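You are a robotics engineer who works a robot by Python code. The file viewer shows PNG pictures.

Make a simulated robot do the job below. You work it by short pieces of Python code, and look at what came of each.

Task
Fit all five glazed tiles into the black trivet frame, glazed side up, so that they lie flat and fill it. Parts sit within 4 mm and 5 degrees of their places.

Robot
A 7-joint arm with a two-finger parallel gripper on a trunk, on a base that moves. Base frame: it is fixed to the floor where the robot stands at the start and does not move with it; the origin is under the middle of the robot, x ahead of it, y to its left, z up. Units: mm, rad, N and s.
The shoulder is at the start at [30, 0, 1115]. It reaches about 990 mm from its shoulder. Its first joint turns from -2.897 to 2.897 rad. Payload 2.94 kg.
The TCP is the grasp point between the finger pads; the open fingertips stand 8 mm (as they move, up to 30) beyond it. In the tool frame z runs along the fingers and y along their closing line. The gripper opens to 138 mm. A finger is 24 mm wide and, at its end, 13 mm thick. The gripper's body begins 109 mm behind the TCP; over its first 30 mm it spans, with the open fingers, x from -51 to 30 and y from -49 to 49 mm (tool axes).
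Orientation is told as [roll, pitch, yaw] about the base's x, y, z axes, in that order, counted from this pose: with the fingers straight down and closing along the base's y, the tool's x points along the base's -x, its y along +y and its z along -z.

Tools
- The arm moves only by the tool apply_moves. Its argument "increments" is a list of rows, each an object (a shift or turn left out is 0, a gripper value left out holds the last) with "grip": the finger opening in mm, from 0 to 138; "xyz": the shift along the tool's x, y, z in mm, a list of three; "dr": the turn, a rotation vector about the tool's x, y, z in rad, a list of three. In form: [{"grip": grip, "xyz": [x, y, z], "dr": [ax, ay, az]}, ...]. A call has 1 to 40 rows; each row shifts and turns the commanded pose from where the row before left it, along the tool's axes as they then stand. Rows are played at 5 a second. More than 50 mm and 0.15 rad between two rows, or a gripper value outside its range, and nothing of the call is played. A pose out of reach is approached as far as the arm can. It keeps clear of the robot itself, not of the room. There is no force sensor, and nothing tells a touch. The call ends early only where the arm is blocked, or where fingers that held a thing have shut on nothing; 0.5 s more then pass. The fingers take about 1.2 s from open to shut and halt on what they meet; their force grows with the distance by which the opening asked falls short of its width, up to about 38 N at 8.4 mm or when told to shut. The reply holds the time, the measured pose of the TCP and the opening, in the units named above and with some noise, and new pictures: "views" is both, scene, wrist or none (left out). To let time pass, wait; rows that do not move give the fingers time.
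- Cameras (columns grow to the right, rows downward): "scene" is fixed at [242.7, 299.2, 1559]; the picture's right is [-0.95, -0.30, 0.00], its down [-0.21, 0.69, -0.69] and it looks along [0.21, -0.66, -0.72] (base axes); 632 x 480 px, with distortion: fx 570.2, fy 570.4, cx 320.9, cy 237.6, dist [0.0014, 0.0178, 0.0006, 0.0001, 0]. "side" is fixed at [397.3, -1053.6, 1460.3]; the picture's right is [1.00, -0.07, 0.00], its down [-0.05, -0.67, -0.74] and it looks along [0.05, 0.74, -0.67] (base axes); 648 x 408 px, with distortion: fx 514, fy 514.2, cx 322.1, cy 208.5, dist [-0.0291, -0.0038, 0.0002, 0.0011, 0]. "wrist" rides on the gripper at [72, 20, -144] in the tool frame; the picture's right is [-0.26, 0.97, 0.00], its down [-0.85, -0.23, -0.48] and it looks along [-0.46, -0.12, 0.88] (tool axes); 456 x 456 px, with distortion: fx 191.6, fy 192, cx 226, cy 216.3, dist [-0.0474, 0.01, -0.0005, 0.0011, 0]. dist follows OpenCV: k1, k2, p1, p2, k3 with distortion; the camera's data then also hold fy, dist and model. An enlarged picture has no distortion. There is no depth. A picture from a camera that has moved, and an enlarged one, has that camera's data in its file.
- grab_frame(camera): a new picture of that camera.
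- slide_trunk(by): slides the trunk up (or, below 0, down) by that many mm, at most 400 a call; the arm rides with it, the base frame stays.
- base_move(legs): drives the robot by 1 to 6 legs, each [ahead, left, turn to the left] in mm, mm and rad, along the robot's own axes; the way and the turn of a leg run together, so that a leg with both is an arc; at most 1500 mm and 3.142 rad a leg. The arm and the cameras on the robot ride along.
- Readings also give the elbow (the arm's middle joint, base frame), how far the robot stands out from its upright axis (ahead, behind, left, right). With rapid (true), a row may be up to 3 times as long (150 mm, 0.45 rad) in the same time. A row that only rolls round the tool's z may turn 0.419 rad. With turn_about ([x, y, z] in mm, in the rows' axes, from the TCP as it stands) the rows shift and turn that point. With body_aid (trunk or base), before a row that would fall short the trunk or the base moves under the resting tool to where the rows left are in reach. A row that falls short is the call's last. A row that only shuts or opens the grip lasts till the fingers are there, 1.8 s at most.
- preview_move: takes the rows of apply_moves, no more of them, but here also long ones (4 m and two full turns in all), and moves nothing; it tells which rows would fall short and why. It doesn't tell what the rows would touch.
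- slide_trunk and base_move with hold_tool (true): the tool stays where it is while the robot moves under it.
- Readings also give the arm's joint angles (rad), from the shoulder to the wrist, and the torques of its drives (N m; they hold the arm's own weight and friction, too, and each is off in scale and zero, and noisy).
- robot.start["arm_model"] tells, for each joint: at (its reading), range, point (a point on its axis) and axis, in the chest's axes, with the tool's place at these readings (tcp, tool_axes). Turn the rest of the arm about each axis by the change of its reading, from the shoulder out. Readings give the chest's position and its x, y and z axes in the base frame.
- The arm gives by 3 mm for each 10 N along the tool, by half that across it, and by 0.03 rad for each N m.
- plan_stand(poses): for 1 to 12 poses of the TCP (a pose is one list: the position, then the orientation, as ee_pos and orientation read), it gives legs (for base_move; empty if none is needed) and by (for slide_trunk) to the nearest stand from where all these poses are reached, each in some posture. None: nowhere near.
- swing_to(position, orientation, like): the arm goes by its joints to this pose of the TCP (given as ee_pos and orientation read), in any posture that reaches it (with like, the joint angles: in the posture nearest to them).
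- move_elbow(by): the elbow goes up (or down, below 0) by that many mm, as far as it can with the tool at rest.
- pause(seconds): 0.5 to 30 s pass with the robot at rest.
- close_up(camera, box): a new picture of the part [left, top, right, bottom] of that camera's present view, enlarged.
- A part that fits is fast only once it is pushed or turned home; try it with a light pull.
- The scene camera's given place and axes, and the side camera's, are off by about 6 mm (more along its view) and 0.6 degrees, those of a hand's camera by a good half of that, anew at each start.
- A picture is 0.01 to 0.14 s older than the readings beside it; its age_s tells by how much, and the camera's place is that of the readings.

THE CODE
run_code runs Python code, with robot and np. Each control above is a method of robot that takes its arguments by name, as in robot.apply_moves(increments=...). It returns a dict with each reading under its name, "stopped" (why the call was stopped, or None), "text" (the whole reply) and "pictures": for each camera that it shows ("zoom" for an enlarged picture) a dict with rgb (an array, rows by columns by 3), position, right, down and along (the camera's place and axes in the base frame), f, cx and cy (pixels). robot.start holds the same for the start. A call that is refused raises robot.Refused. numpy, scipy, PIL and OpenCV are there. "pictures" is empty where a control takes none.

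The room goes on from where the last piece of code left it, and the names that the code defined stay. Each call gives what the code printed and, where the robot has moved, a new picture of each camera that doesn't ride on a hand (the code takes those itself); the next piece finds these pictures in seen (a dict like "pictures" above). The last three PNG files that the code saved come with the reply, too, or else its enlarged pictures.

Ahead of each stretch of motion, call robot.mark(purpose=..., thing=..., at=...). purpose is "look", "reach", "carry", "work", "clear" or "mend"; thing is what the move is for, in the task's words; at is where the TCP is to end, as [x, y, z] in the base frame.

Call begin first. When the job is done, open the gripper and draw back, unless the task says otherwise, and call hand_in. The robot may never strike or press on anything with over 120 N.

Request:
begin()

```text
The code runs in /workdir/runs/start0.
time: 0.0
ee_pos: [103.8, -437.3, 1082.2]
orientation: [0.0, 0.0, -0.001]
finger_gap: 137.9
joint angles: [0.873, 0.244, -0.62, 1.77, 0.154, 1.176, -1.538]
joint torques: [0.52, -10.77, -2.3, -7.2, -0.04, 0.28, 0.23]
elbow: [87.5, -100.6, 1459.1]
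trunk travel left (down, up): [-335.0, 119.0]
robot x, y, heading: [0.1, 1.2, 0.003]
stands out: [283.0, 283.0, 283.0, 529.0]
chest position: [-0.2, 0.2, 1114.7]
chest axes: [[1.0, 0.0, 0.0], [0.0, 1.0, 0.0], [0.0, 0.0, 1.0]]
at 0 s; pictures: scene, side
```

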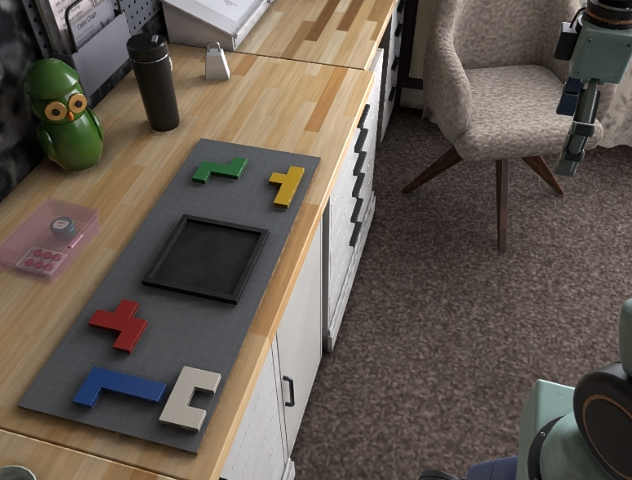

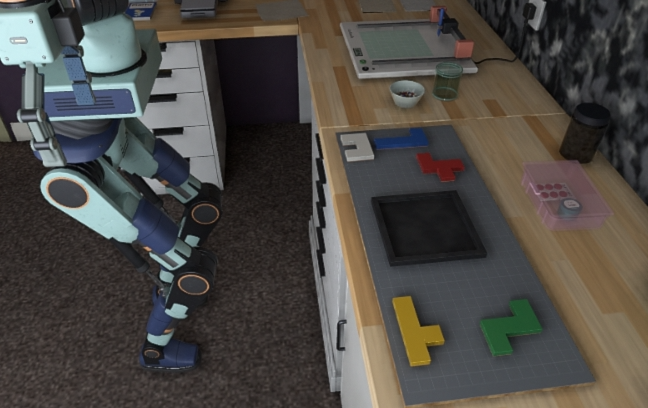

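```python
import json
print(robot.start.keys())
for k,v in robot.start.items():
    if k not in('pictures',): print(k, v)
for c,p in robot.start['pictures'].items():
    print(c,{k:(v if k!='rgb' else v.shape) for k,v in p.items()})
from PIL import Image
r=robot.close_up(camera='scene',box=[0,120,360,480])
p=r['pictures']; print(r['text']); print(p.keys())
for c,q in p.items(): print(c,{k:(v if k!='rgb' else v.shape) for k,v in q.items()})
r=robot.close_up(camera='side',box=[310,108,610,408])
p=r['pictures']; print(r['text']); print(p.keys())
for c,q in p.items(): print(c,{k:(v if k!='rgb' else v.shape) for k,v in q.items()})
```

```text
dict_keys(['stopped', 'text', 'time', 'ee_pos', 'orientation', 'finger_gap', 'joint angles', 'joint torques', 'elbow', 'trunk travel left (down, up)', 'robot x, y, heading', 'stands out', 'chest position', 'chest axes', 'pictures', 'arm_model'])
stopped None
text time: 0.0
ee_pos: [103.8, -437.3, 1082.2]
orientation: [0.0, 0.0, -0.001]
finger_gap: 137.9
joint angles: [0.873, 0.244, -0.62, 1.77, 0.154, 1.176, -1.538]
joint torques: [0.52, -10.77, -2.3, -7.2, -0.04, 0.28, 0.23]
elbow: [87.5, -100.6, 1459.1]
trunk travel left (down, up): [-335.0, 119.0]
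robot x, y, heading: [0.1, 1.2, 0.003]
stands out: [283.0, 283.0, 283.0, 529.0]
chest position: [-0.2, 0.2, 1114.7]
chest axes: [[1.0, 0.0, 0.0], [0.0, 1.0, 0.0], [0.0, 0.0, 1.0]]
time 0.0
ee_pos [103.8, -437.3, 1082.2]
orientation [0.0, 0.0, -0.001]
finger_gap 137.9
joint angles [0.873, 0.244, -0.62, 1.77, 0.154, 1.176, -1.538]
joint torques [0.52, -10.77, -2.3, -7.2, -0.04, 0.28, 0.23]
elbow [87.5, -100.6, 1459.1]
trunk travel left (down, up) [-335.0, 119.0]
robot x, y, heading [0.1, 1.2, 0.003]
stands out [283.0, 283.0, 283.0, 529.0]
chest position [-0.2, 0.2, 1114.7]
chest axes [[1.0, 0.0, 0.0], [0.0, 1.0, 0.0], [0.0, 0.0, 1.0]]
arm_model {'at': [0.87301, 0.24487, -0.62012, 1.76959, 0.15324, 1.17565, -1.53833], 'range': [[-2.86234, 2.86234], [-1.46608, 2.05949], [-2.56563, 2.56563], [0.03491, 2.56563], [-2.86234, 2.86234], [-2.00713, 2.00713], [-3.00197, 3.00197]], 'point': [[30.0, 0.0, -140.0], [30.0, 0.0, 0.0], [46.8, -20.1, 104.8], [88.2, -100.3, 342.5], [97.2, -216.5, 330.6], [104.3, -436.0, 239.0], [104.3, -436.0, 169.0]], 'axis': [[0.0, 0.0, -1.0], [0.7663, 0.6425, 0.0], [0.1557, -0.1857, 0.9702], [0.9859, 0.0908, -0.1409], [0.0299, -0.9224, -0.385], [0.9995, 0.0324, 0.0], [0.0, 0.0, -1.0]], 'slides': [False, False, False, False, False, False, False], 'tcp': [104.3, -436.0, -33.0], 'tool_axes': [[-1.0, 0.0, 0.0], [0.0, 1.0, 0.0], [0.0, 0.0, -1.0]]}
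scene {'position': array([ 242.7,  299.2, 1559. ]), 'right': array([-0.9549, -0.2971,  0.    ]), 'down': array([-0.2137,  0.6869, -0.6946]), 'along': array([ 0.2063, -0.6633, -0.7194]), 'f': 570.2, 'cx': 320.9, 'cy': 237.6, 'fy': 570.4, 'dist': array([0.0014, 0.0178, 0.0006, 0.0001, 0.    ]), 'model': 'radial', 'age_s': 0.037, 'rgb': (480, 632, 3)}
wrist {'position': array([  33.4, -416.5, 1226.3]), 'right': array([ 0.2626,  0.9649, -0.001 ]), 'down': array([ 0.8488, -0.2305,  0.4758]), 'along': array([ 0.4589, -0.1258, -0.8796]), 'f': 191.6, 'cx': 226.0, 'cy': 216.3, 'fy': 192.0, 'dist': array([-0.0474,  0.01  , -0.0005,  0.0011,  0.    ]), 'model': 'radial', 'age_s': 0.017, 'rgb': (456, 456, 3)}
side {'position': array([  397.3, -1053.6,  1460.3]), 'right': array([ 0.9973, -0.0736,  0.    ]), 'down': array([-0.0494, -0.67  , -0.7407]), 'along': array([ 0.0545,  0.7387, -0.6718]), 'f': 514.0, 'cx': 322.1, 'cy': 208.5, 'fy': 514.2, 'dist': array([-0.0291, -0.0038,  0.0002,  0.0011,  0.    ]), 'model': 'radial', 'age_s': 0.044, 'rgb': (408, 648, 3)}
1.33 times; it has an f, cx and cy of its own
dict_keys(['zoom'])
zoom {'position': array([ 242.7,  299.2, 1559. ]), 'right': array([-0.9549, -0.2971,  0.    ]), 'down': array([-0.2137,  0.6869, -0.6946]), 'along': array([ 0.2063, -0.6633, -0.7194]), 'f': 759.5, 'cx': 429.9, 'cy': 156.5, 'age_s': 0.037, 'rgb': (479, 632, 3)}
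1.35 times; it has an f, cx and cy of its own
dict_keys(['zoom'])
zoom {'position': array([  397.3, -1053.6,  1460.3]), 'right': array([ 0.9973, -0.0736,  0.    ]), 'down': array([-0.0494, -0.67  , -0.7407]), 'along': array([ 0.0545,  0.7387, -0.6718]), 'f': 695.3, 'cx': 191.2, 'cy': 137.1, 'age_s': 0.044, 'rgb': (411, 648, 3)}
at 0 s; pictures: 002_zoom.png, 003_zoom.png
```

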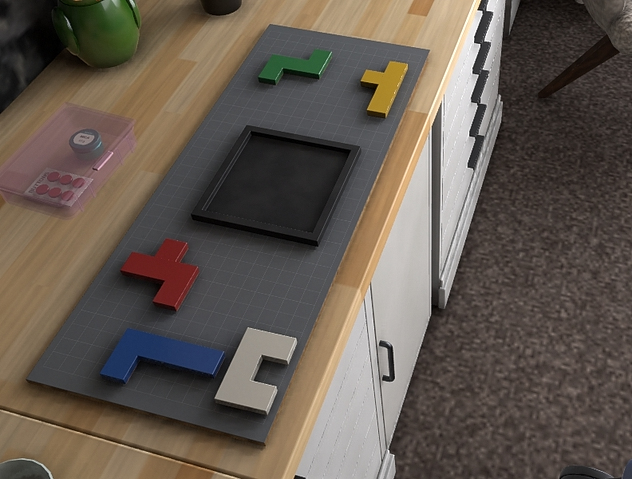

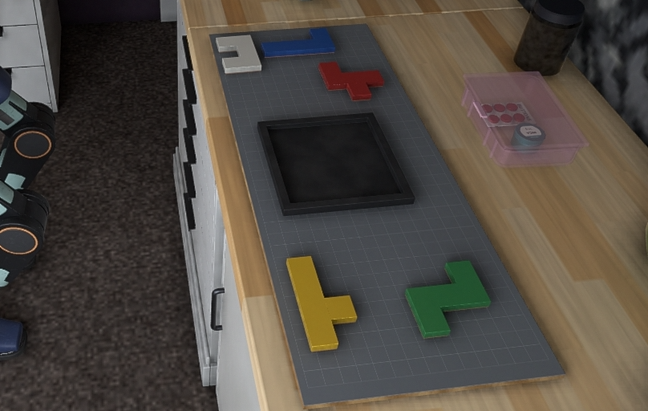

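```python
import cv2, pickle
Z={}
def zoom(cam,cx,cy,w,name):
    asp = {'scene':480/632,'side':408/648,'wrist':1}[cam]
    h=w*asp
    r=robot.close_up(camera=cam,box=[cx-w/2,cy-h/2,cx+w/2,cy+h/2])
    Z[name]=r['pictures']['zoom']
    Image.fromarray(Z[name]['rgb']).save(name+'.png')
    return Z[name]
zoom('scene',205,258,150,'sc_frame');zoom('side',429,227,150,'si_frame')
zoom('scene',220,170,105,'sc_green');zoom('side',512,327,108,'si_green')
zoom('scene',287,187,105,'sc_yellow');zoom('side',418,331,125,'si_yellow')
zoom('scene',118,325,105,'sc_red');zoom('side',440,167,108,'si_red')
zoom('scene',118,388,110,'sc_blue');zoom('side',401,139,108,'si_blue')
zoom('scene',190,398,105,'sc_white');zoom('side',358,147,108,'si_white')
def mont(names,out,cols=2):
    ims=[Z[n]['rgb'] for n in names]
    H=max(i.shape[0] for i in ims);W=max(i.shape[1] for i in ims)
    rows=(len(ims)+cols-1)//cols
    M=np.zeros((H*rows,W*cols,3),np.uint8)
    for k,i in enumerate(ims):
        M[(k//cols)*H:(k//cols)*H+i.shape[0],(k%cols)*W:(k%cols)*W+i.shape[1]]=i
    Image.fromarray(M).save(out)
mont(['sc_frame','si_frame'],'m1.png')
mont(['sc_green','si_green','sc_yellow','si_yellow'],'m2.png')
mont(['sc_red','si_red','sc_blue','si_blue','sc_white','si_white'],'m3.png')
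```

```text
at 0 s; pictures: m1.png, m2.png, m3.png
```

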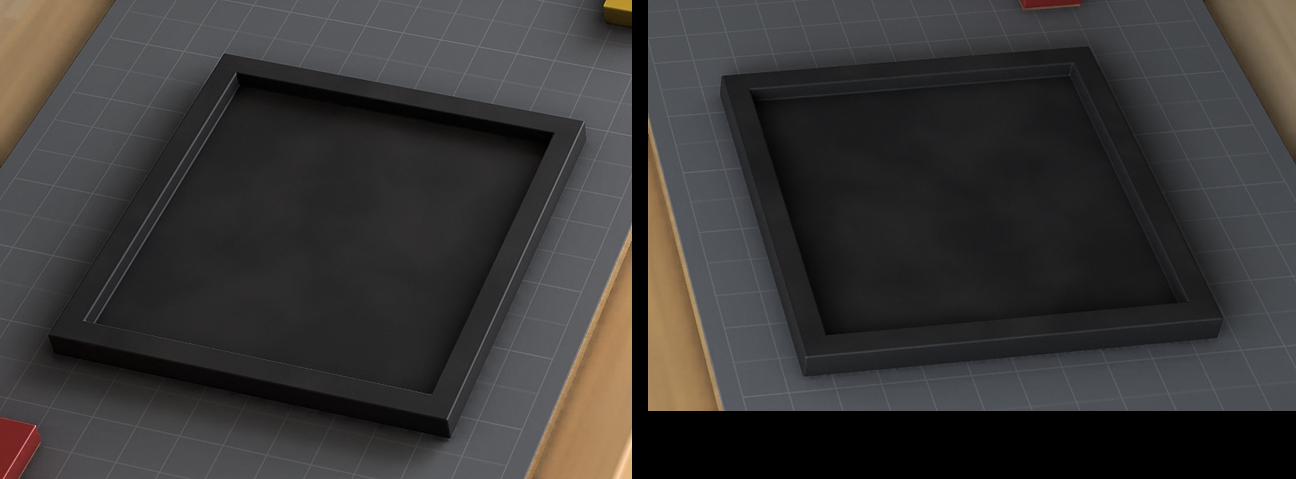

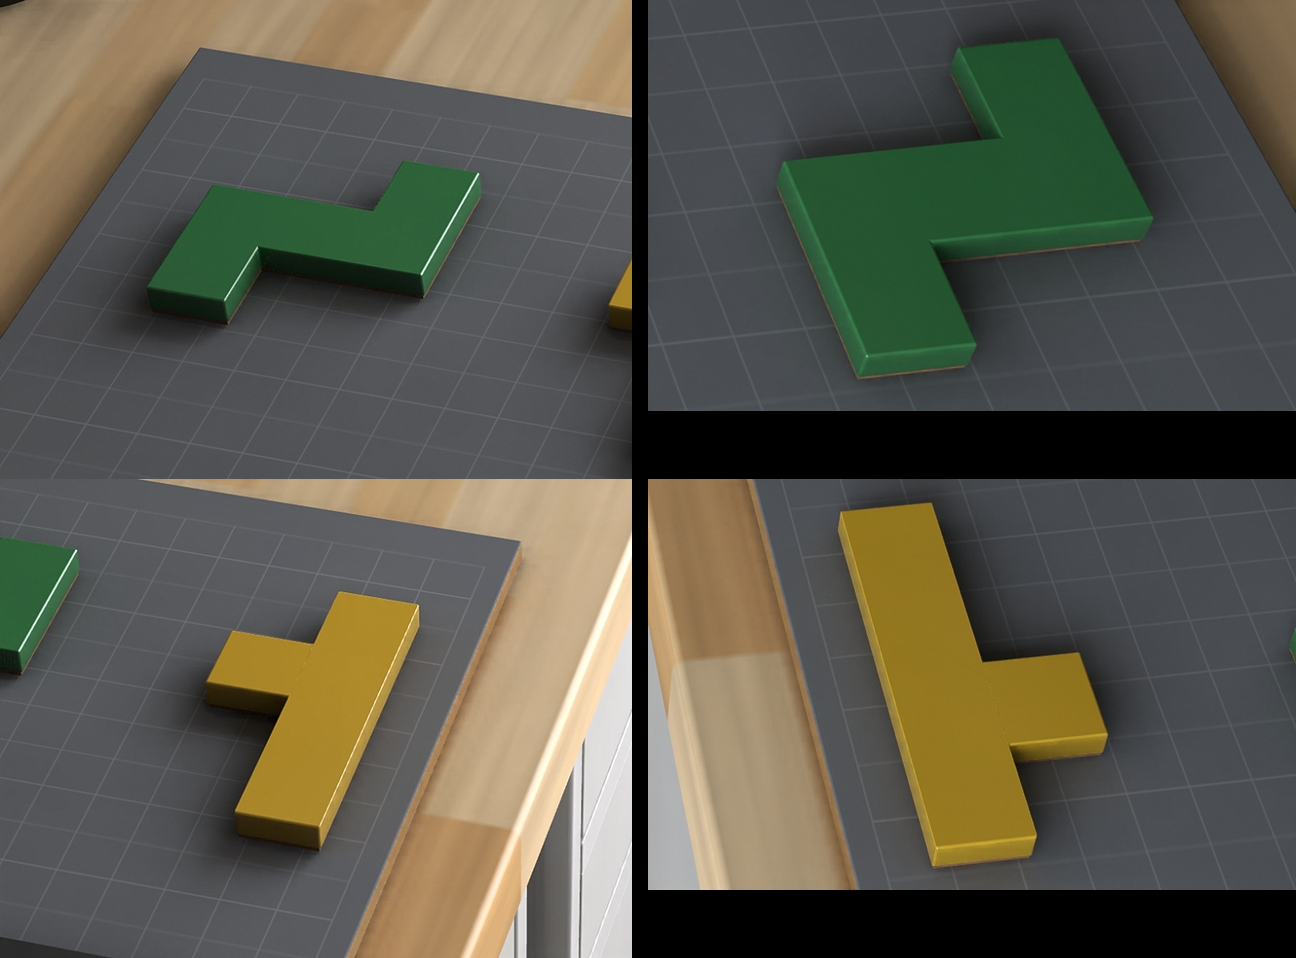

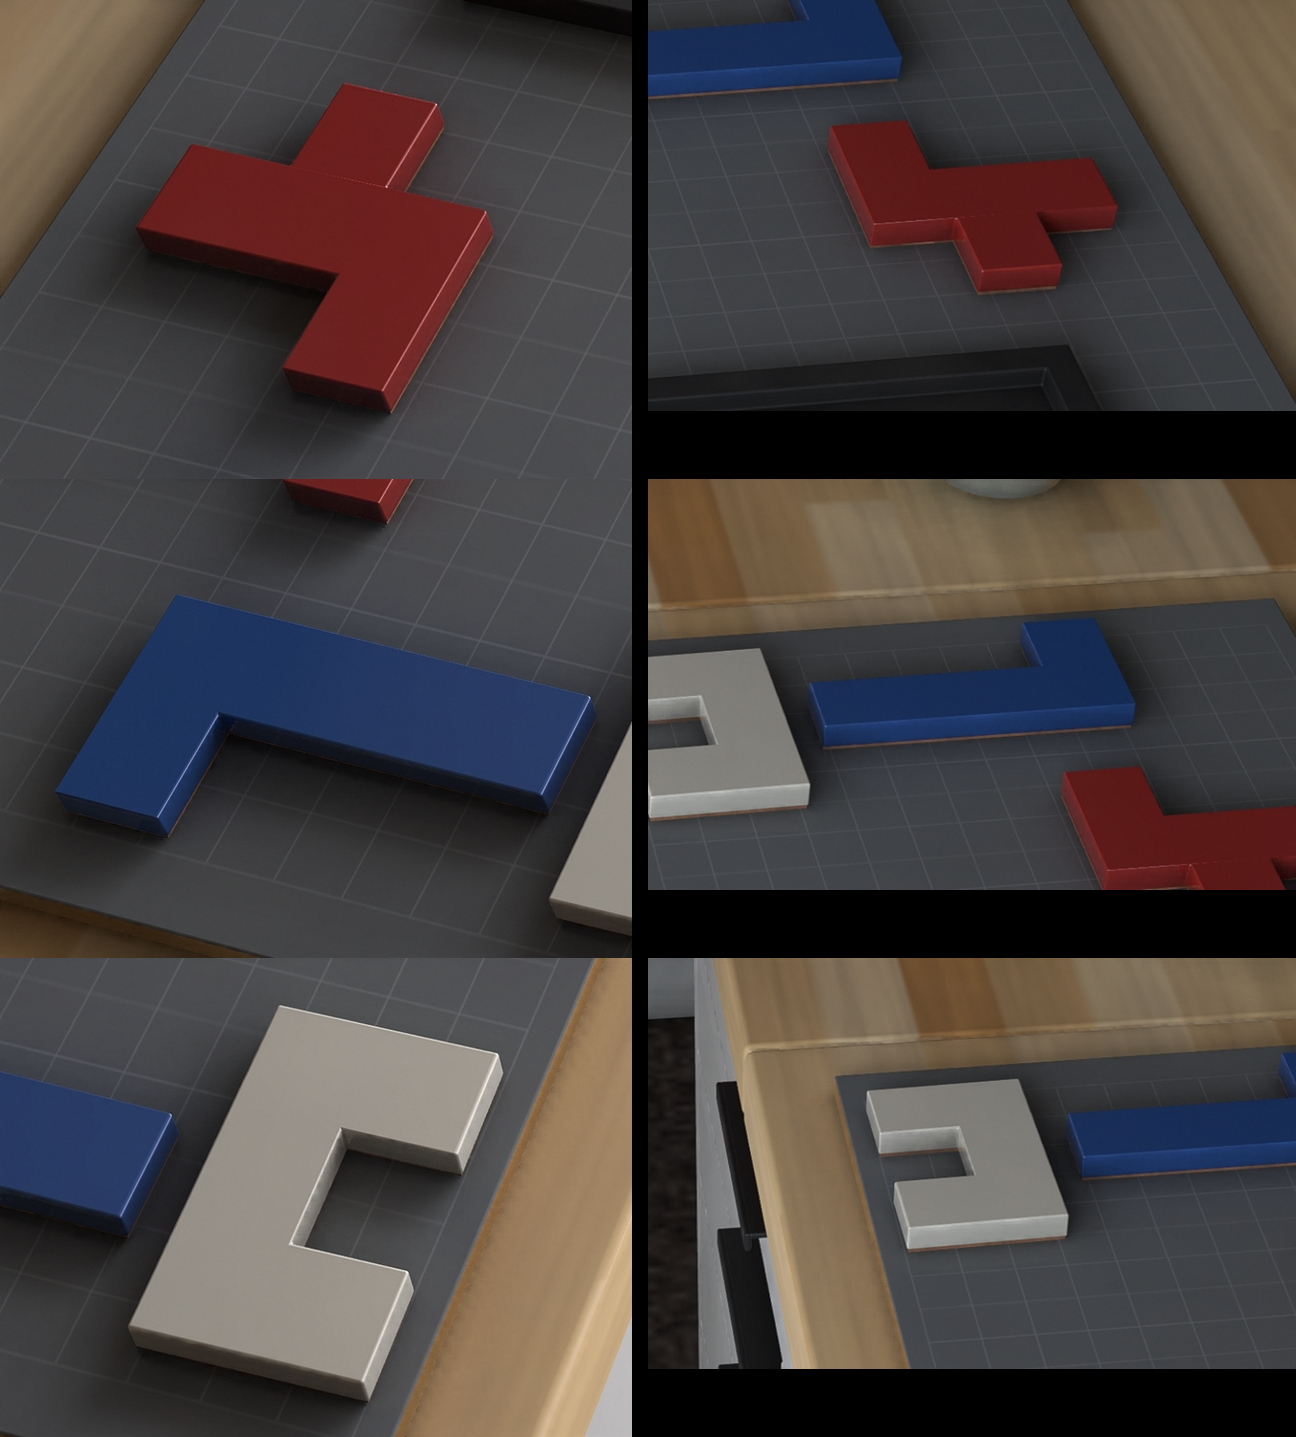

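```python
P={
'green':([(212,185),(373,210),(403,161),(479,173),(421,275),(259,246),(224,301),(148,288)],[(1152,217),(931,241),(976,344),(866,355),(784,162),(1003,138),(958,48),(1059,39)],0),
'yellow':([(339,592),(419,604),(320,826),(236,812),(289,696),(207,681),(233,631),(314,644)],[(1036,836),(935,847),(841,512),(932,503),(982,662),(1079,653),(1107,734),(1009,745)],479),
'red':([(343,84),(437,103),(387,187),(486,211),(384,391),(284,368),(339,274),(137,227),(191,144),(293,165)],[(1061,264),(981,269),(958,218),(873,223),(832,125),(907,121),(930,168),(1092,158),(1117,206),(1037,213)],0),
'blue':([(177,596),(591,697),(543,795),(220,713),(160,818),(57,792)],[(1135,703),(825,725),(811,683),(1043,666),(1023,623),(1095,619)],479),
'white':([(279,1006),(498,1053),(459,1154),(342,1128),(291,1244),(409,1272),(364,1382),(129,1326)],[(1067,1214),(909,1227),(896,1182),(974,1175),(959,1127),(879,1131),(868,1092),(1018,1079)],958),
'frame':([(225,54),(585,121),(447,419),(50,335),(238,72),(554,133),(432,393),(84,320)],[(1222,317),(806,356),(722,76),(1089,47),(1188,302),(826,335),(750,90),(1074,63)],0)}
def ray(p,u,v):
    if 'dist' in p:
        K=np.array([[p['f'],0,p['cx']],[0,p['fy'],p['cy']],[0,0,1]])
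        x,y=cv2.undistortPoints(np.array([[[u,v]]],float),K,np.array(p['dist'],float))[0,0]
    else: x,y=(u-p['cx'])/p['f'],(v-p['cy'])/p['f']
    d=np.array(p['along'])+x*np.array(p['right'])+y*np.array(p['down'])
    return np.array(p['position'],float),d/np.linalg.norm(d)
def tri(rs):
    A=np.zeros((3,3));b=np.zeros(3)
    for o,d in rs:
        M=np.eye(3)-np.outer(d,d);A+=M;b+=M@o
    X=np.linalg.solve(A,b)
    return X,[np.linalg.norm(np.cross(X-o,d)) for o,d in rs]
def onz(p,u,v,z):
    o,d=ray(p,u,v);return o+d*(z-o[2])/d[2]
np.set_printoptions(precision=2,suppress=True,linewidth=150)
T={};PX={}
for n,(a,b,oy) in P.items():
    print(n);T[n]=[]
    a=np.array(a,float)-[0,oy];b=np.array(b,float)-[648,oy];PX[n]=(a,b)
    for pa,pb in zip(a,b):
        X,e=tri([ray(Z['sc_'+n],*pa),ray(Z['si_'+n],*pb)]);T[n].append(X)
        print('  ',X,round(e[0]*2,1))
    T[n]=np.array(T[n])
    print('  edges',np.linalg.norm(np.roll(T[n],-1,0)-T[n],axis=1))
```

```text
green
   [ 796.34 -593.13  752.6 ] 7.0
   [ 732.35 -596.89  753.34] 6.6
   [ 733.95 -628.54  752.29] 6.7
   [ 703.45 -629.96  752.73] 6.6
   [ 700.54 -568.07  752.78] 7.0
   [ 764.06 -565.    753.29] 6.5
   [ 762.75 -532.9   752.98] 7.0
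   [ 792.93 -531.75  752.64] 6.3
  edges [64.11 31.71 30.54 61.96 63.59 32.13 30.2  61.47]
yellow
   [ 600.3  -636.06  752.58] 7.5
   [ 569.32 -637.8   753.08] 7.7
   [ 563.34 -512.22  753.48] 8.1
   [ 594.1  -510.53  753.17] 7.4
   [ 597.41 -574.06  753.17] 7.8
   [ 628.75 -572.95  753.16] 7.5
   [ 630.14 -602.79  752.73] 7.1
   [ 599.02 -604.58  752.89] 7.3
  edges [ 31.03 125.73  30.81  63.62  31.35  29.88  31.16  31.51]
red
   [ 758.87 -192.03  754.43] 9.9
   [ 728.43 -193.71  755.1 ] 9.9
   [ 727.22 -162.81  754.77] 9.4
   [ 695.18 -163.63  755.02] 10.3
   [ 692.31 -101.86  755.1 ] 9.4
   [ 722.46 -100.38  754.57] 9.8
   [ 723.99 -131.91  755.27] 9.8
   [ 787.74 -129.17  754.67] 9.7
   [ 789.17 -159.29  754.65] 10.1
   [ 757.48 -161.71  754.57] 9.1
  edges [30.49 30.92 32.05 61.84 30.19 31.57 63.81 30.16 31.78 30.35]
blue
   [730.1  -57.79 755.12] 10.4
   [604.49 -64.28 755.05] 10.6
   [603.23 -34.47 754.59] 10.2
   [698.66 -29.64 755.16] 10.2
   [696.87   2.12 755.03] 10.2
   [727.47   3.68 754.66] 10.4
  edges [125.78  29.84  95.55  31.81  30.64  61.52]
white
   [ 592.63 -101.89  754.84] 10.9
   [ 530.88 -106.4   754.98] 10.8
   [528.78 -76.5  754.63] 10.1
   [560.24 -74.01 754.96] 11.3
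   [558.33 -40.64 754.64] 11.0
   [526.13 -42.34 755.39] 11.2
   [524.65 -12.96 754.21] 11.1
   [586.58  -8.48 754.83] 11.3
  edges [61.91 29.98 31.56 33.42 32.26 29.45 62.09 93.61]
frame
   [ 757.12 -421.81  754.73] 7.6
   [ 573.51 -431.39  754.84] 8.3
   [ 564.75 -248.23  755.4 ] 10.0
   [ 748.24 -239.08  755.06] 8.4
   [ 745.12 -412.12  754.93] 7.8
   [ 584.45 -419.74  754.61] 8.8
   [ 576.61 -259.27  755.19] 9.6
   [ 737.81 -250.74  755.41] 9.0
  edges [183.86 183.37 183.72 173.07 160.85 160.66 161.42 172.16]
at 0 s; pictures: none, as the robot has not moved
```

```python
CELLS={'green':[(-1,-1),(-1,0),(0,0),(1,0),(1,1)],
'yellow':[(0,-1),(0,0),(0,1),(0,2),(1,0)],
'red':[(-1,0),(0,0),(1,0),(0,-1),(-1,1)],
'blue':[(-2,0),(-1,0),(0,0),(1,0),(1,1)],
'white':[(0,-1),(0,0),(0,1),(-1,-1),(-1,1)]}
def rotc(c,k):
    x,y=c
    for _ in range(k%4): x,y=-y,x
    return (x,y)
names=list(CELLS)
pl={n:[] for n in names}
for n in names:
    for k in range(2 if n=='green' else 4):
        for ox in range(-2,3):
            for oy in range(-2,3):
                cs=[(rotc(c,k)[0]+ox,rotc(c,k)[1]+oy) for c in CELLS[n]]
                if all(abs(x)<=2 and abs(y)<=2 for x,y in cs): pl[n].append((k,ox,oy,frozenset(cs)))
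sols=[]
def rec(i,used,cur):
    if i==5: sols.append(dict(cur));return
    for p in pl[names[i]]:
        if not(p[3]&used): rec(i+1,used|p[3],cur+[(names[i],p)])
rec(0,frozenset(),[])
for s in sols:
    print({n:s[n][:3] for n in s})
    for y in range(2,-3,-1): print(' '.join(next(n[0].upper() for n in s if (x,y) in s[n][3]) for x in range(-2,3)))
S0=robot.start['pictures']
for uv in [(218,478),(275,335),(325,205),(372,72)]: print(onz(S0['scene'],*uv,740))
for uv in [(321,128),(345,270),(369,405)]: print(onz(S0['side'],*uv,740))
zoom('scene',575,130,110,'sc_grip');zoom('side',54,130,108,'si_grip')
r=robot.grab_frame(camera='wrist');Z['w0']=r['pictures']['wrist']
print(r['text'])
mont(['sc_grip','si_grip','w0'],'m1.png')
poses=[[748,-581,780,0,0,0],[582,-580,780,0,0,1.57],[741,-146,780,0,0,0],[680,-45,780,0,0,0],[575,-57,780,0,0,0],[725,-335,850,0,0,0]]
print(robot.plan_stand(poses=poses))
```

```text
{'green': (0, -1, -1), 'yellow': (1, 1, -2), 'red': (2, 0, 1), 'blue': (1, 2, 1), 'white': (2, -2, 1)}
W W R B B
W R R R B
W W G R B
G G G Y B
G Y Y Y Y
{'green': (0, 1, 1), 'yellow': (3, -1, 2), 'red': (0, 0, -1), 'blue': (3, -2, -1), 'white': (0, 2, -1)}
Y Y Y Y G
B Y G G G
B R G W W
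B R R R W
B B R W W
{'green': (1, -1, 1), 'yellow': (0, -2, -1), 'red': (1, 1, 0), 'blue': (0, 1, -2), 'white': (1, 1, 2)}
G G W W W
Y G W R W
Y G G R R
Y Y R R B
Y B B B B
{'green': (1, 1, -1), 'yellow': (2, 2, 1), 'red': (3, -1, 0), 'blue': (2, -1, 2), 'white': (3, -1, -2)}
B B B B Y
B R R Y Y
R R G G Y
W R W G Y
W W W G G
[476.25  39.49 740.  ]
[ 483.79 -211.13  740.  ]
[ 497.73 -549.92  740.  ]
[  531.87 -1107.84   740.  ]
[475.17  40.09 740.  ]
[ 485.41 -432.91  740.  ]
[ 492.8  -695.84  740.  ]
taken
{'stopped': None, 'text': 'legs: [[150.0, -300.0, 0.0]]\nby: 0.0', 'legs': [[150.0, -300.0, 0.0]], 'by': 0.0, 'pictures': {}}
at 0 s; pictures: scene, side, sc_grip.png, si_grip.png, m1.png
```

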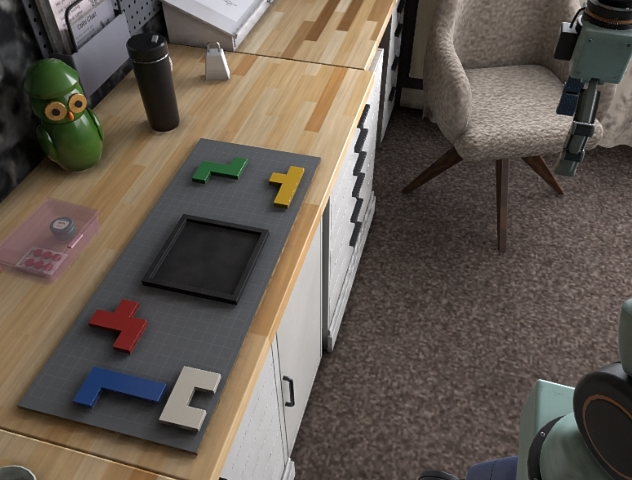

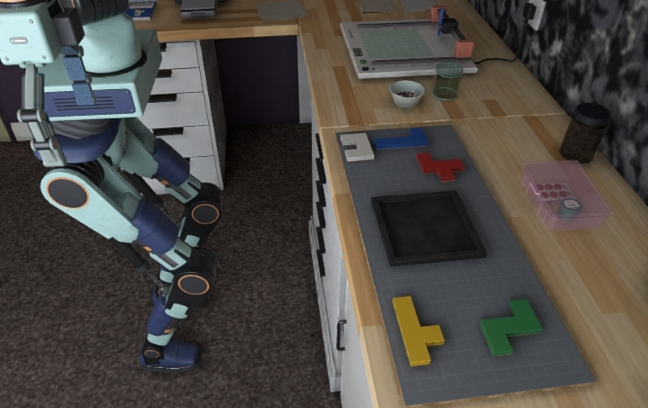

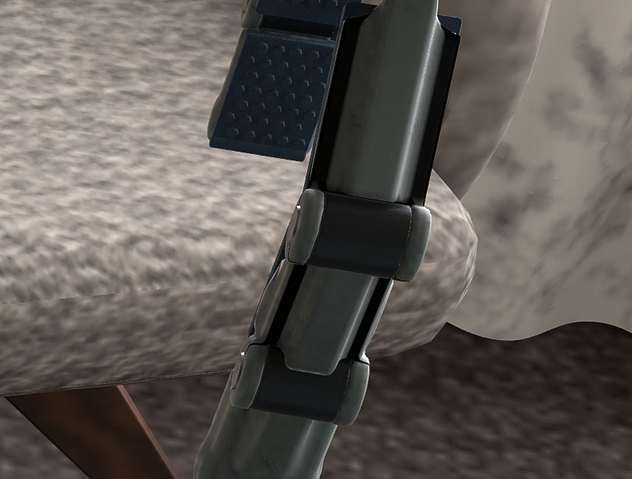

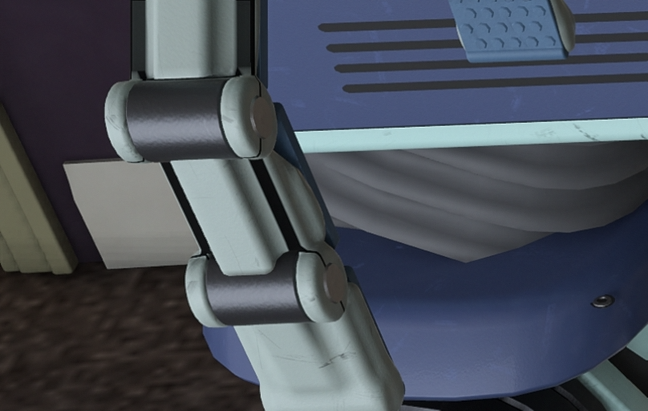

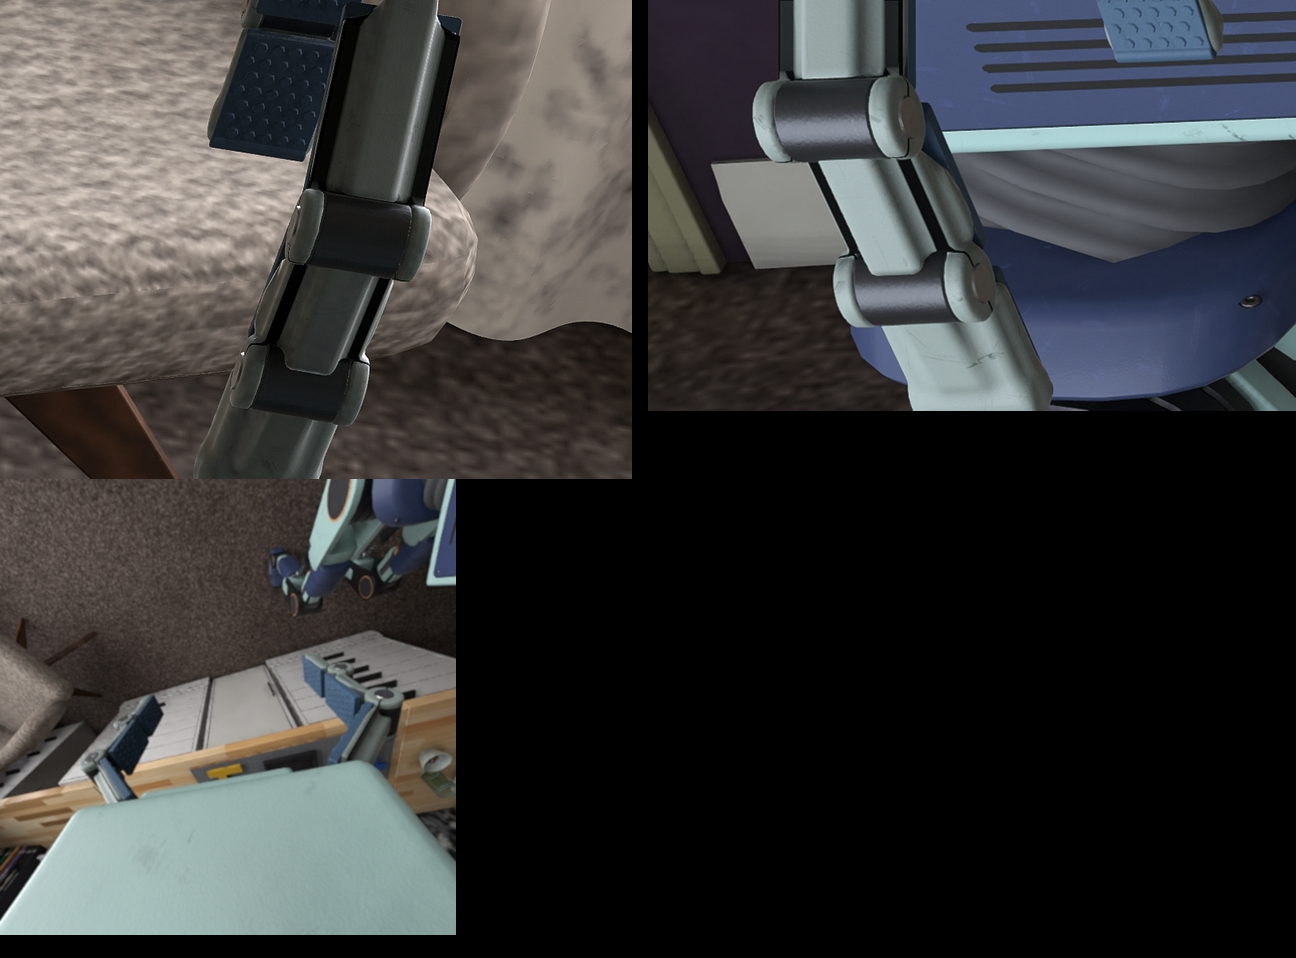

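```python
def height(p,top,bot,ztop):
    X=onz(p,*top,ztop);o,d=ray(p,*bot)
    # closest point on vertical line
    Y,e=tri([(o,d),(X,np.array([0,0,1.]))]);return ztop-Y[2]
print('tile h',height(Z['si_green'],(866-648,355),(860-648,378),753),height(Z['si_yellow'],(935-648,847-479),(933-648,867-479),753),height(Z['si_white'],(909-648,1227-958),(908-648,1251-958),755),height(Z['sc_yellow'],(320,826-479),(320,851-479),753),height(Z['sc_green'],(421,275),(424,298),753))
print('frame outer',height(Z['sc_frame'],(447,419),(450,438),755),height(Z['si_frame'],(806-648,356),(804-648,376),755))
print('frame inner',height(Z['sc_frame'],(238,72),(240,86),755),height(Z['si_frame'],(1074-648,63),(1071-648,77),755))
zoom('wrist',330,200,80,'w_f1');zoom('wrist',140,245,80,'w_f2');zoom('side',70,90,108,'si_grip')
g=lambda n,gam=0.5:( (Z[n]['rgb']/255.)**gam*255).astype(np.uint8)
Image.fromarray(np.vstack([cv2.resize(g('sc_frame'),(1264,958),interpolation=cv2.INTER_CUBIC),cv2.resize(g('si_frame')[:,:632],(1264,822),interpolation=cv2.INTER_CUBIC)])).save('m2.png')
mont(['w_f1','w_f2','si_grip'],'m1.png',cols=2)
import os
def zoom(cam,cx,cy,w,name):
    asp = {'scene':480/632,'side':408/648,'wrist':1}[cam]
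    W,H={'scene':(632,480),'side':(648,408),'wrist':(456,456)}[cam]
    h=w*asp
    cx=min(max(cx,w/2),W-w/2);cy=min(max(cy,h/2),H-h/2)
    r=robot.close_up(camera=cam,box=[float(cx-w/2),float(cy-h/2),float(cx+w/2),float(cy+h/2)])
    Z[name]=r['pictures']['zoom'];Z[name]['cam']=cam
    return Z[name]
```

```text
tile h 10.469673402155422 10.83667969329963 11.450911271679843 11.827793433491024 10.951483000305416
frame outer 13.106192477853142 12.741484313892101
frame inner 9.263886567178588 9.054634872297584
at 0 s; pictures: si_grip.png, m2.png, m1.png
```

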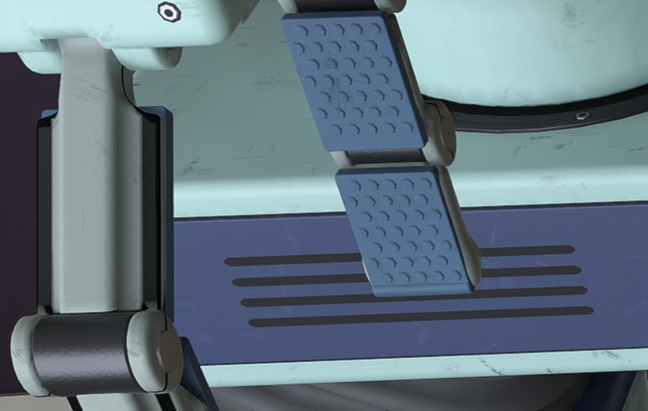

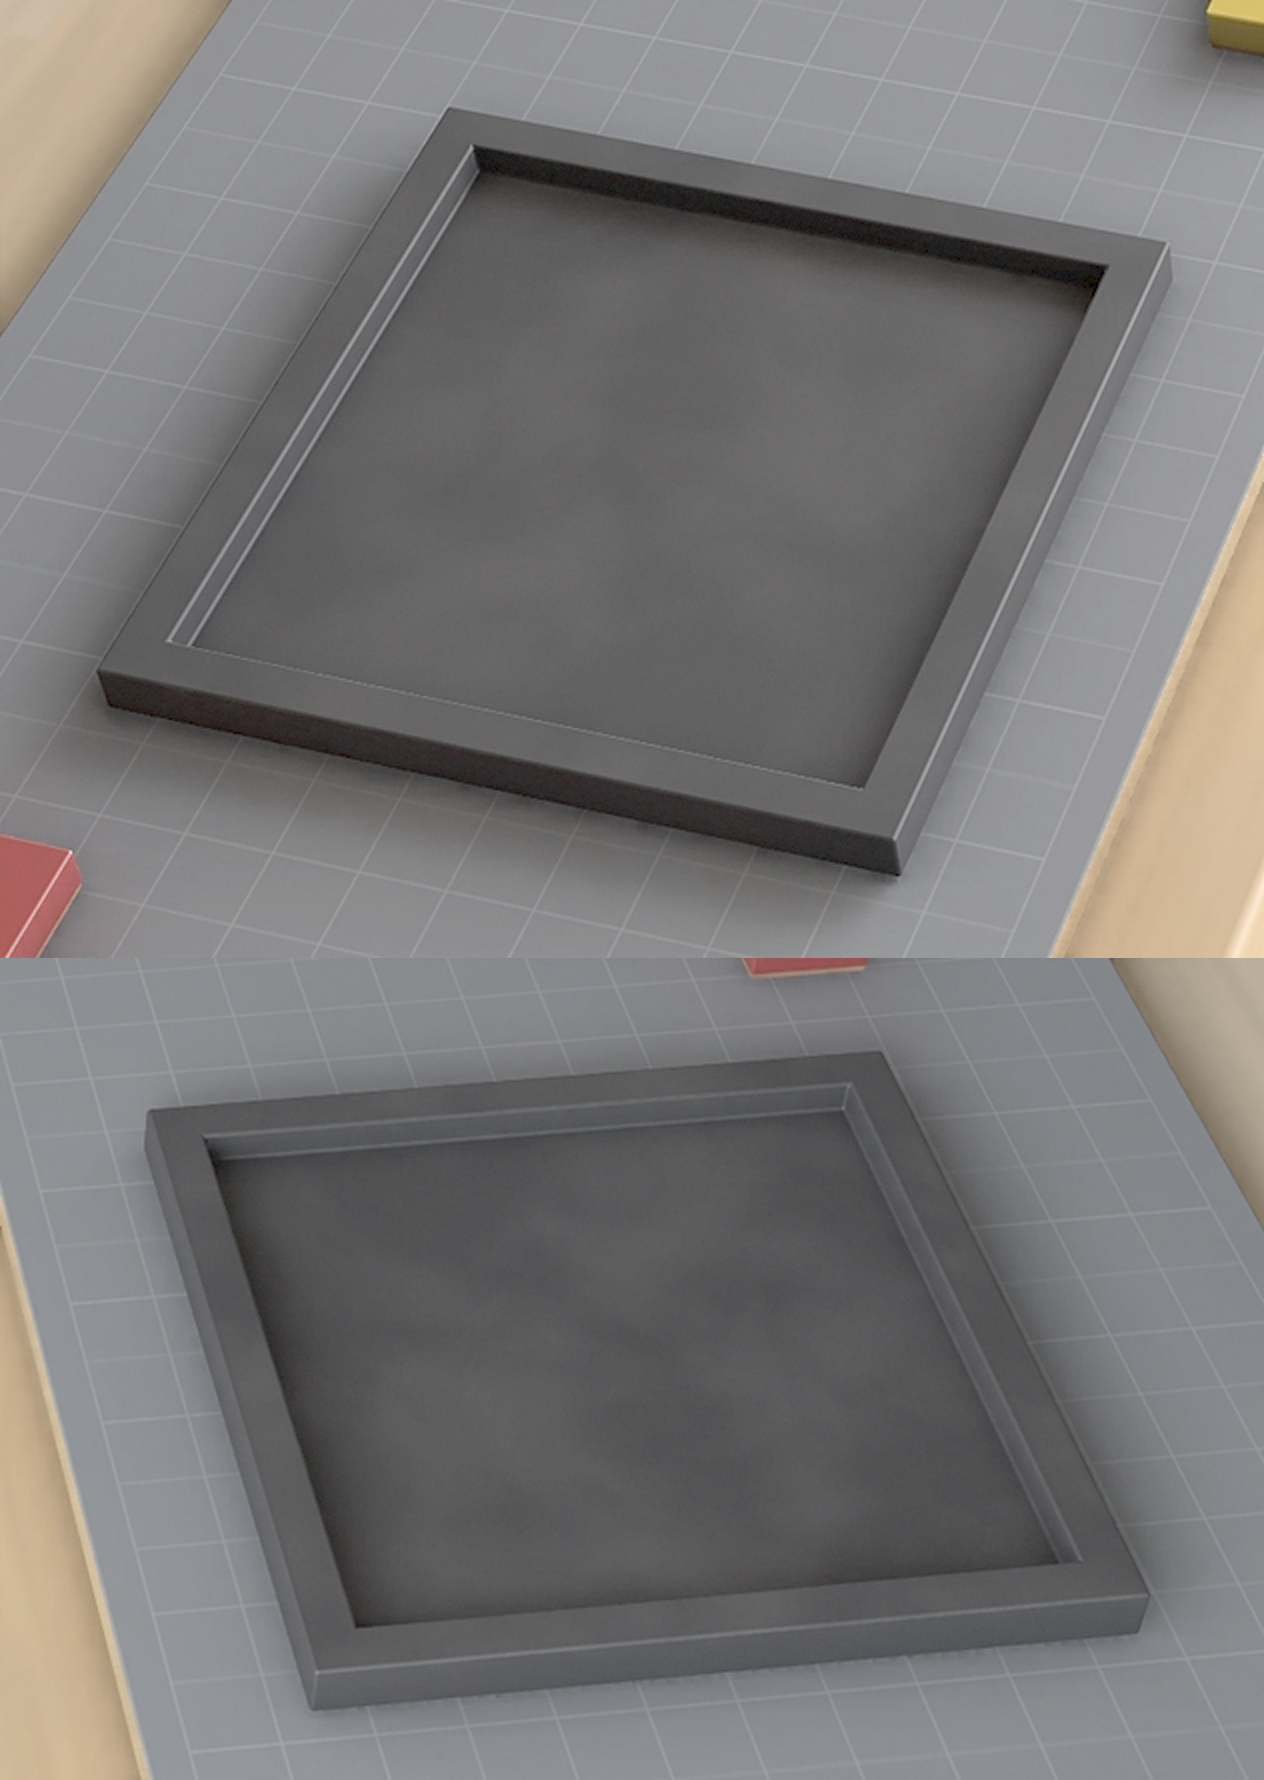

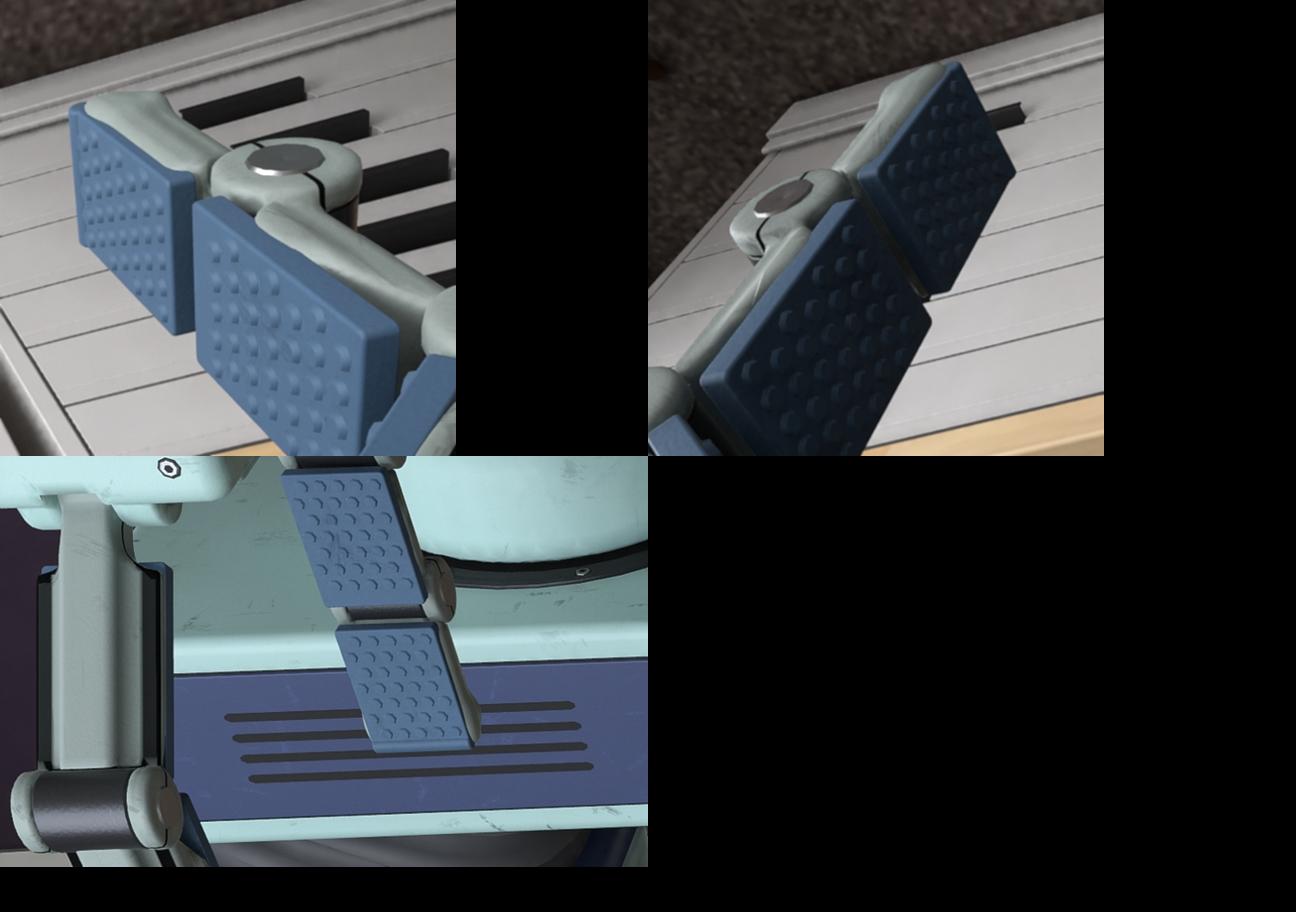

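```python
from scipy.spatial.transform import Rotation as Rot
from scipy.interpolate import CubicSpline, PchipInterpolator
from scipy.optimize import least_squares
R0=np.diag([-1.,1,-1])
def Rof(o): return Rot.from_euler('xyz',o).as_matrix()@R0
def Oof(R): return Rot.from_matrix(R@R0).as_euler('xyz')
ZS=dict(Z)
robot.mark(purpose='reach',thing='yellow tile',at=[581,-558,778])
r=robot.base_move(legs=[[150,-300,0]])
print(r['text'])
for c,q in r['pictures'].items(): print(c,q['position'],q['along'])
LAST=r
CMD=[np.array(r['ee_pos'],float),Rof(r['orientation'])]
ws=[robot.grab_frame(camera='wrist') for _ in range(4)]
print(ws[0].keys())
for w in ws: print(w['pictures']['wrist']['position'],w['pictures']['wrist']['along']*1000)
```

```text
time: 3.2
ee_pos: [260.0, -733.1, 1082.7]
orientation: [0.0, 0.001, 0.006]
finger_gap: 137.9
joint angles: [0.873, 0.244, -0.62, 1.77, 0.154, 1.176, -1.538]
joint torques: [0.43, -10.9, -2.31, -7.59, 0.01, 0.17, 0.19]
elbow: [239.9, -399.3, 1460.9]
trunk travel left (down, up): [-335.0, 119.0]
robot x, y, heading: [152.4, -302.3, 0.002]
stands out: [283.0, 283.0, 283.0, 529.0]
chest position: [151.6, -298.2, 1115.1]
chest axes: [[1.0, 0.0066, 0.0002], [-0.0066, 1.0, -0.0003], [-0.0002, 0.0003, 1.0]]
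scene [ 242.7  299.2 1559. ] [ 0.21 -0.66 -0.72]
dict_keys(['stopped', 'text', 'taken', 'pictures'])
[ 188.  -712.9 1225.6] [ 460.5 -121.4 -879.3]
[ 188.  -712.9 1225.6] [ 460.5 -121.4 -879.3]
[ 188.  -712.9 1225.6] [ 460.5 -121.4 -879.3]
[ 188.  -712.9 1225.6] [ 460.5 -121.4 -879.3]
at 3 s; pictures: scene, side
```

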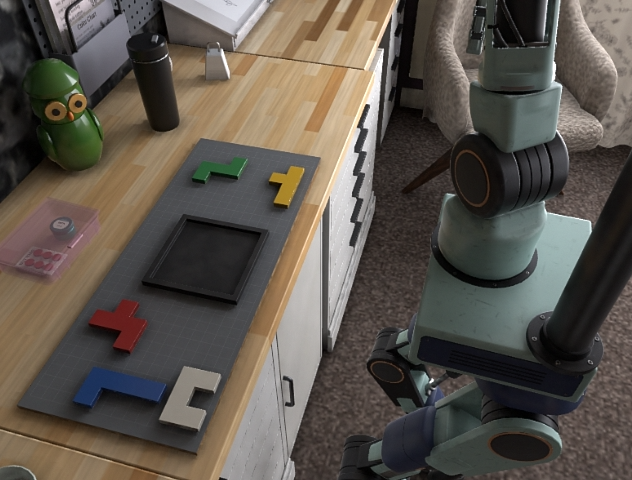

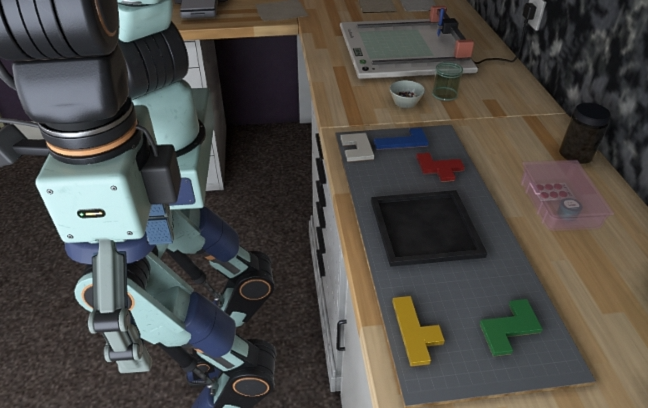

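```python
GRIP=[138.]
def mkrows(poses,grips=None):
    p,R=CMD[0].copy(),CMD[1].copy();rows=[]
    for i,(p2,R2) in enumerate(poses):
        row={'xyz':[float(v) for v in R.T@(p2-p)],'dr':[float(v) for v in Rot.from_matrix(R.T@R2).as_rotvec()]}
        if grips is not None and grips[i] is not None: row['grip']=float(grips[i])
        rows.append(row);p,R=p2,R2
    return rows
def bez(C,t):
    C=[np.array(c,float) for c in C]
    while len(C)>1: C=[(1-t)*a+t*b for a,b in zip(C[:-1],C[1:])]
    return C[0]
def sstep(t): t=np.clip(t,0,1);return t*t*(3-2*t)
def path(ctrl,Rend,vmax=42,wmax=0.135,rspan=(0,1),nmin=2):
    C=[CMD[0]]+list(ctrl);ts=np.linspace(0,1,400);pts=np.array([bez(C,t) for t in ts])
    s=np.r_[0,np.cumsum(np.linalg.norm(np.diff(pts,axis=0),axis=1)+1e-9)];s/=s[-1]
    rv=Rot.from_matrix(CMD[1].T@Rend).as_rotvec()
    for n in range(nmin,41):
        u=sstep(np.arange(n+1)/n)
        ps=np.array([bez(C,np.interp(x,s,ts)) for x in u])
        w=np.clip((u-rspan[0])/(rspan[1]-rspan[0]),0,1)
        if np.linalg.norm(np.diff(ps,axis=0),axis=1).max()<=vmax and np.diff(w).max()*np.linalg.norm(rv)<=wmax: break
    return [(ps[i],CMD[1]@Rot.from_rotvec(rv*w[i]).as_matrix()) for i in range(1,n+1)]
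LOG=[]
def play(poses,grips=None):
    global LAST
    rows=mkrows(poses,grips)
    r=robot.apply_moves(increments=rows,views='wrist')
    CMD[0],CMD[1]=poses[-1][0].copy(),poses[-1][1].copy();LAST=r
    LOG.append((CMD[0].copy(),CMD[1].copy(),r))
    print('cmd',CMD[0],np.round(Oof(CMD[1])*1000,1),'stopped',r['stopped']);print(r['text'])
    return r
TH=np.radians(2.9)
ps=path([[480,-700,1050],[581,-558,960],[581,-558,835]],Rof([0,0,TH+np.pi/2]),rspan=(0,0.95))
print(len(ps),robot.preview_move(increments=mkrows(ps))['text'])
```

```text
19 every row is in reach
at 3 s; pictures: scene, side
```

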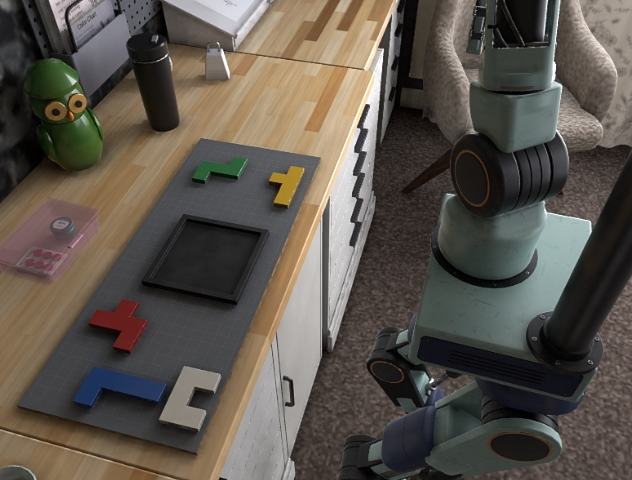

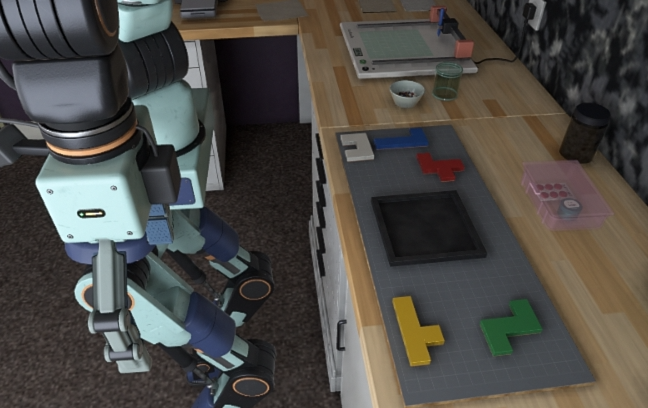

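```python
def proj(p,X):
    X=np.atleast_2d(np.array(X,float))-p['position']
    c=np.stack([X@p['right'],X@p['down'],X@p['along']],1)
    x,y=c[:,0]/c[:,2],c[:,1]/c[:,2]
    if 'dist' in p:
        k1,k2,p1,p2,k3=p['dist'];r2=x*x+y*y;f=1+k1*r2+k2*r2**2+k3*r2**3
        x,y=x*f+2*p1*x*y+p2*(r2+2*x*x),y*f+p1*(r2+2*y*y)+2*p2*x*y
    return np.stack([p['cx']+p['f']*x,p['cy']+p.get('fy',p['f'])*y],1)
def zat(cam,X,w,name):
    p=S0[cam] if cam!='wrist' else LAST['pictures']['wrist']
    u,v=proj(p,X)[0];return zoom(cam,u,v,w,name)
for i,X in enumerate([[710,-385,754],[615,-385,754],[612,-288,754],[708,-285,754]]):
    zat('scene',X,106,f'sc_fq{i}');zat('side',X,108,f'si_fq{i}')
robot.mark(purpose='reach',thing='yellow tile',at=[581,-558,778])
n=len(ps)
r=play(ps,list(np.round(np.interp(np.arange(n),[1,n-5],[138,46]))))
Z['w1']=r['pictures']['wrist']
zat('scene',[581,-558,790],110,'sc_h1');zat('side',[581,-558,790],130,'si_h1');zat('wrist',[581,-558,806],110,'w_h1tips');zat('wrist',[590,-575,753],140,'w_h1yellow')
zat('wrist',[748,-581,753],110,'w_h1green')
mont(['sc_h1','si_h1','w1','w_h1tips','w_h1yellow','w_h1green'],'m1.png')
```

```text
cmd [ 581. -558.  835.] [   0.     0.  1621.4] stopped None
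time: 7.4
ee_pos: [579.6, -557.9, 834.1]
orientation: [0.003, -0.002, 1.622]
finger_gap: 46.0
joint angles: [0.529, 0.67, -0.072, 1.871, 0.077, 0.607, -2.264]
joint torques: [0.84, -15.95, -0.46, -4.77, -0.03, 0.17, 0.14]
elbow: [396.6, -425.5, 1375.8]
joints allow a turn about the tool's z of: [6.109, -1.571]
trunk travel left (down, up): [-335.0, 119.0]
robot x, y, heading: [152.5, -302.6, 0.002]
stands out: [481.0, 283.0, 283.0, 361.0]
chest position: [151.8, -298.7, 1114.7]
chest axes: [[1.0, 0.0066, 0.0001], [-0.0066, 1.0, 0.0], [-0.0001, 0.0, 1.0]]
at 7 s; pictures: scene, side, m1.png
```

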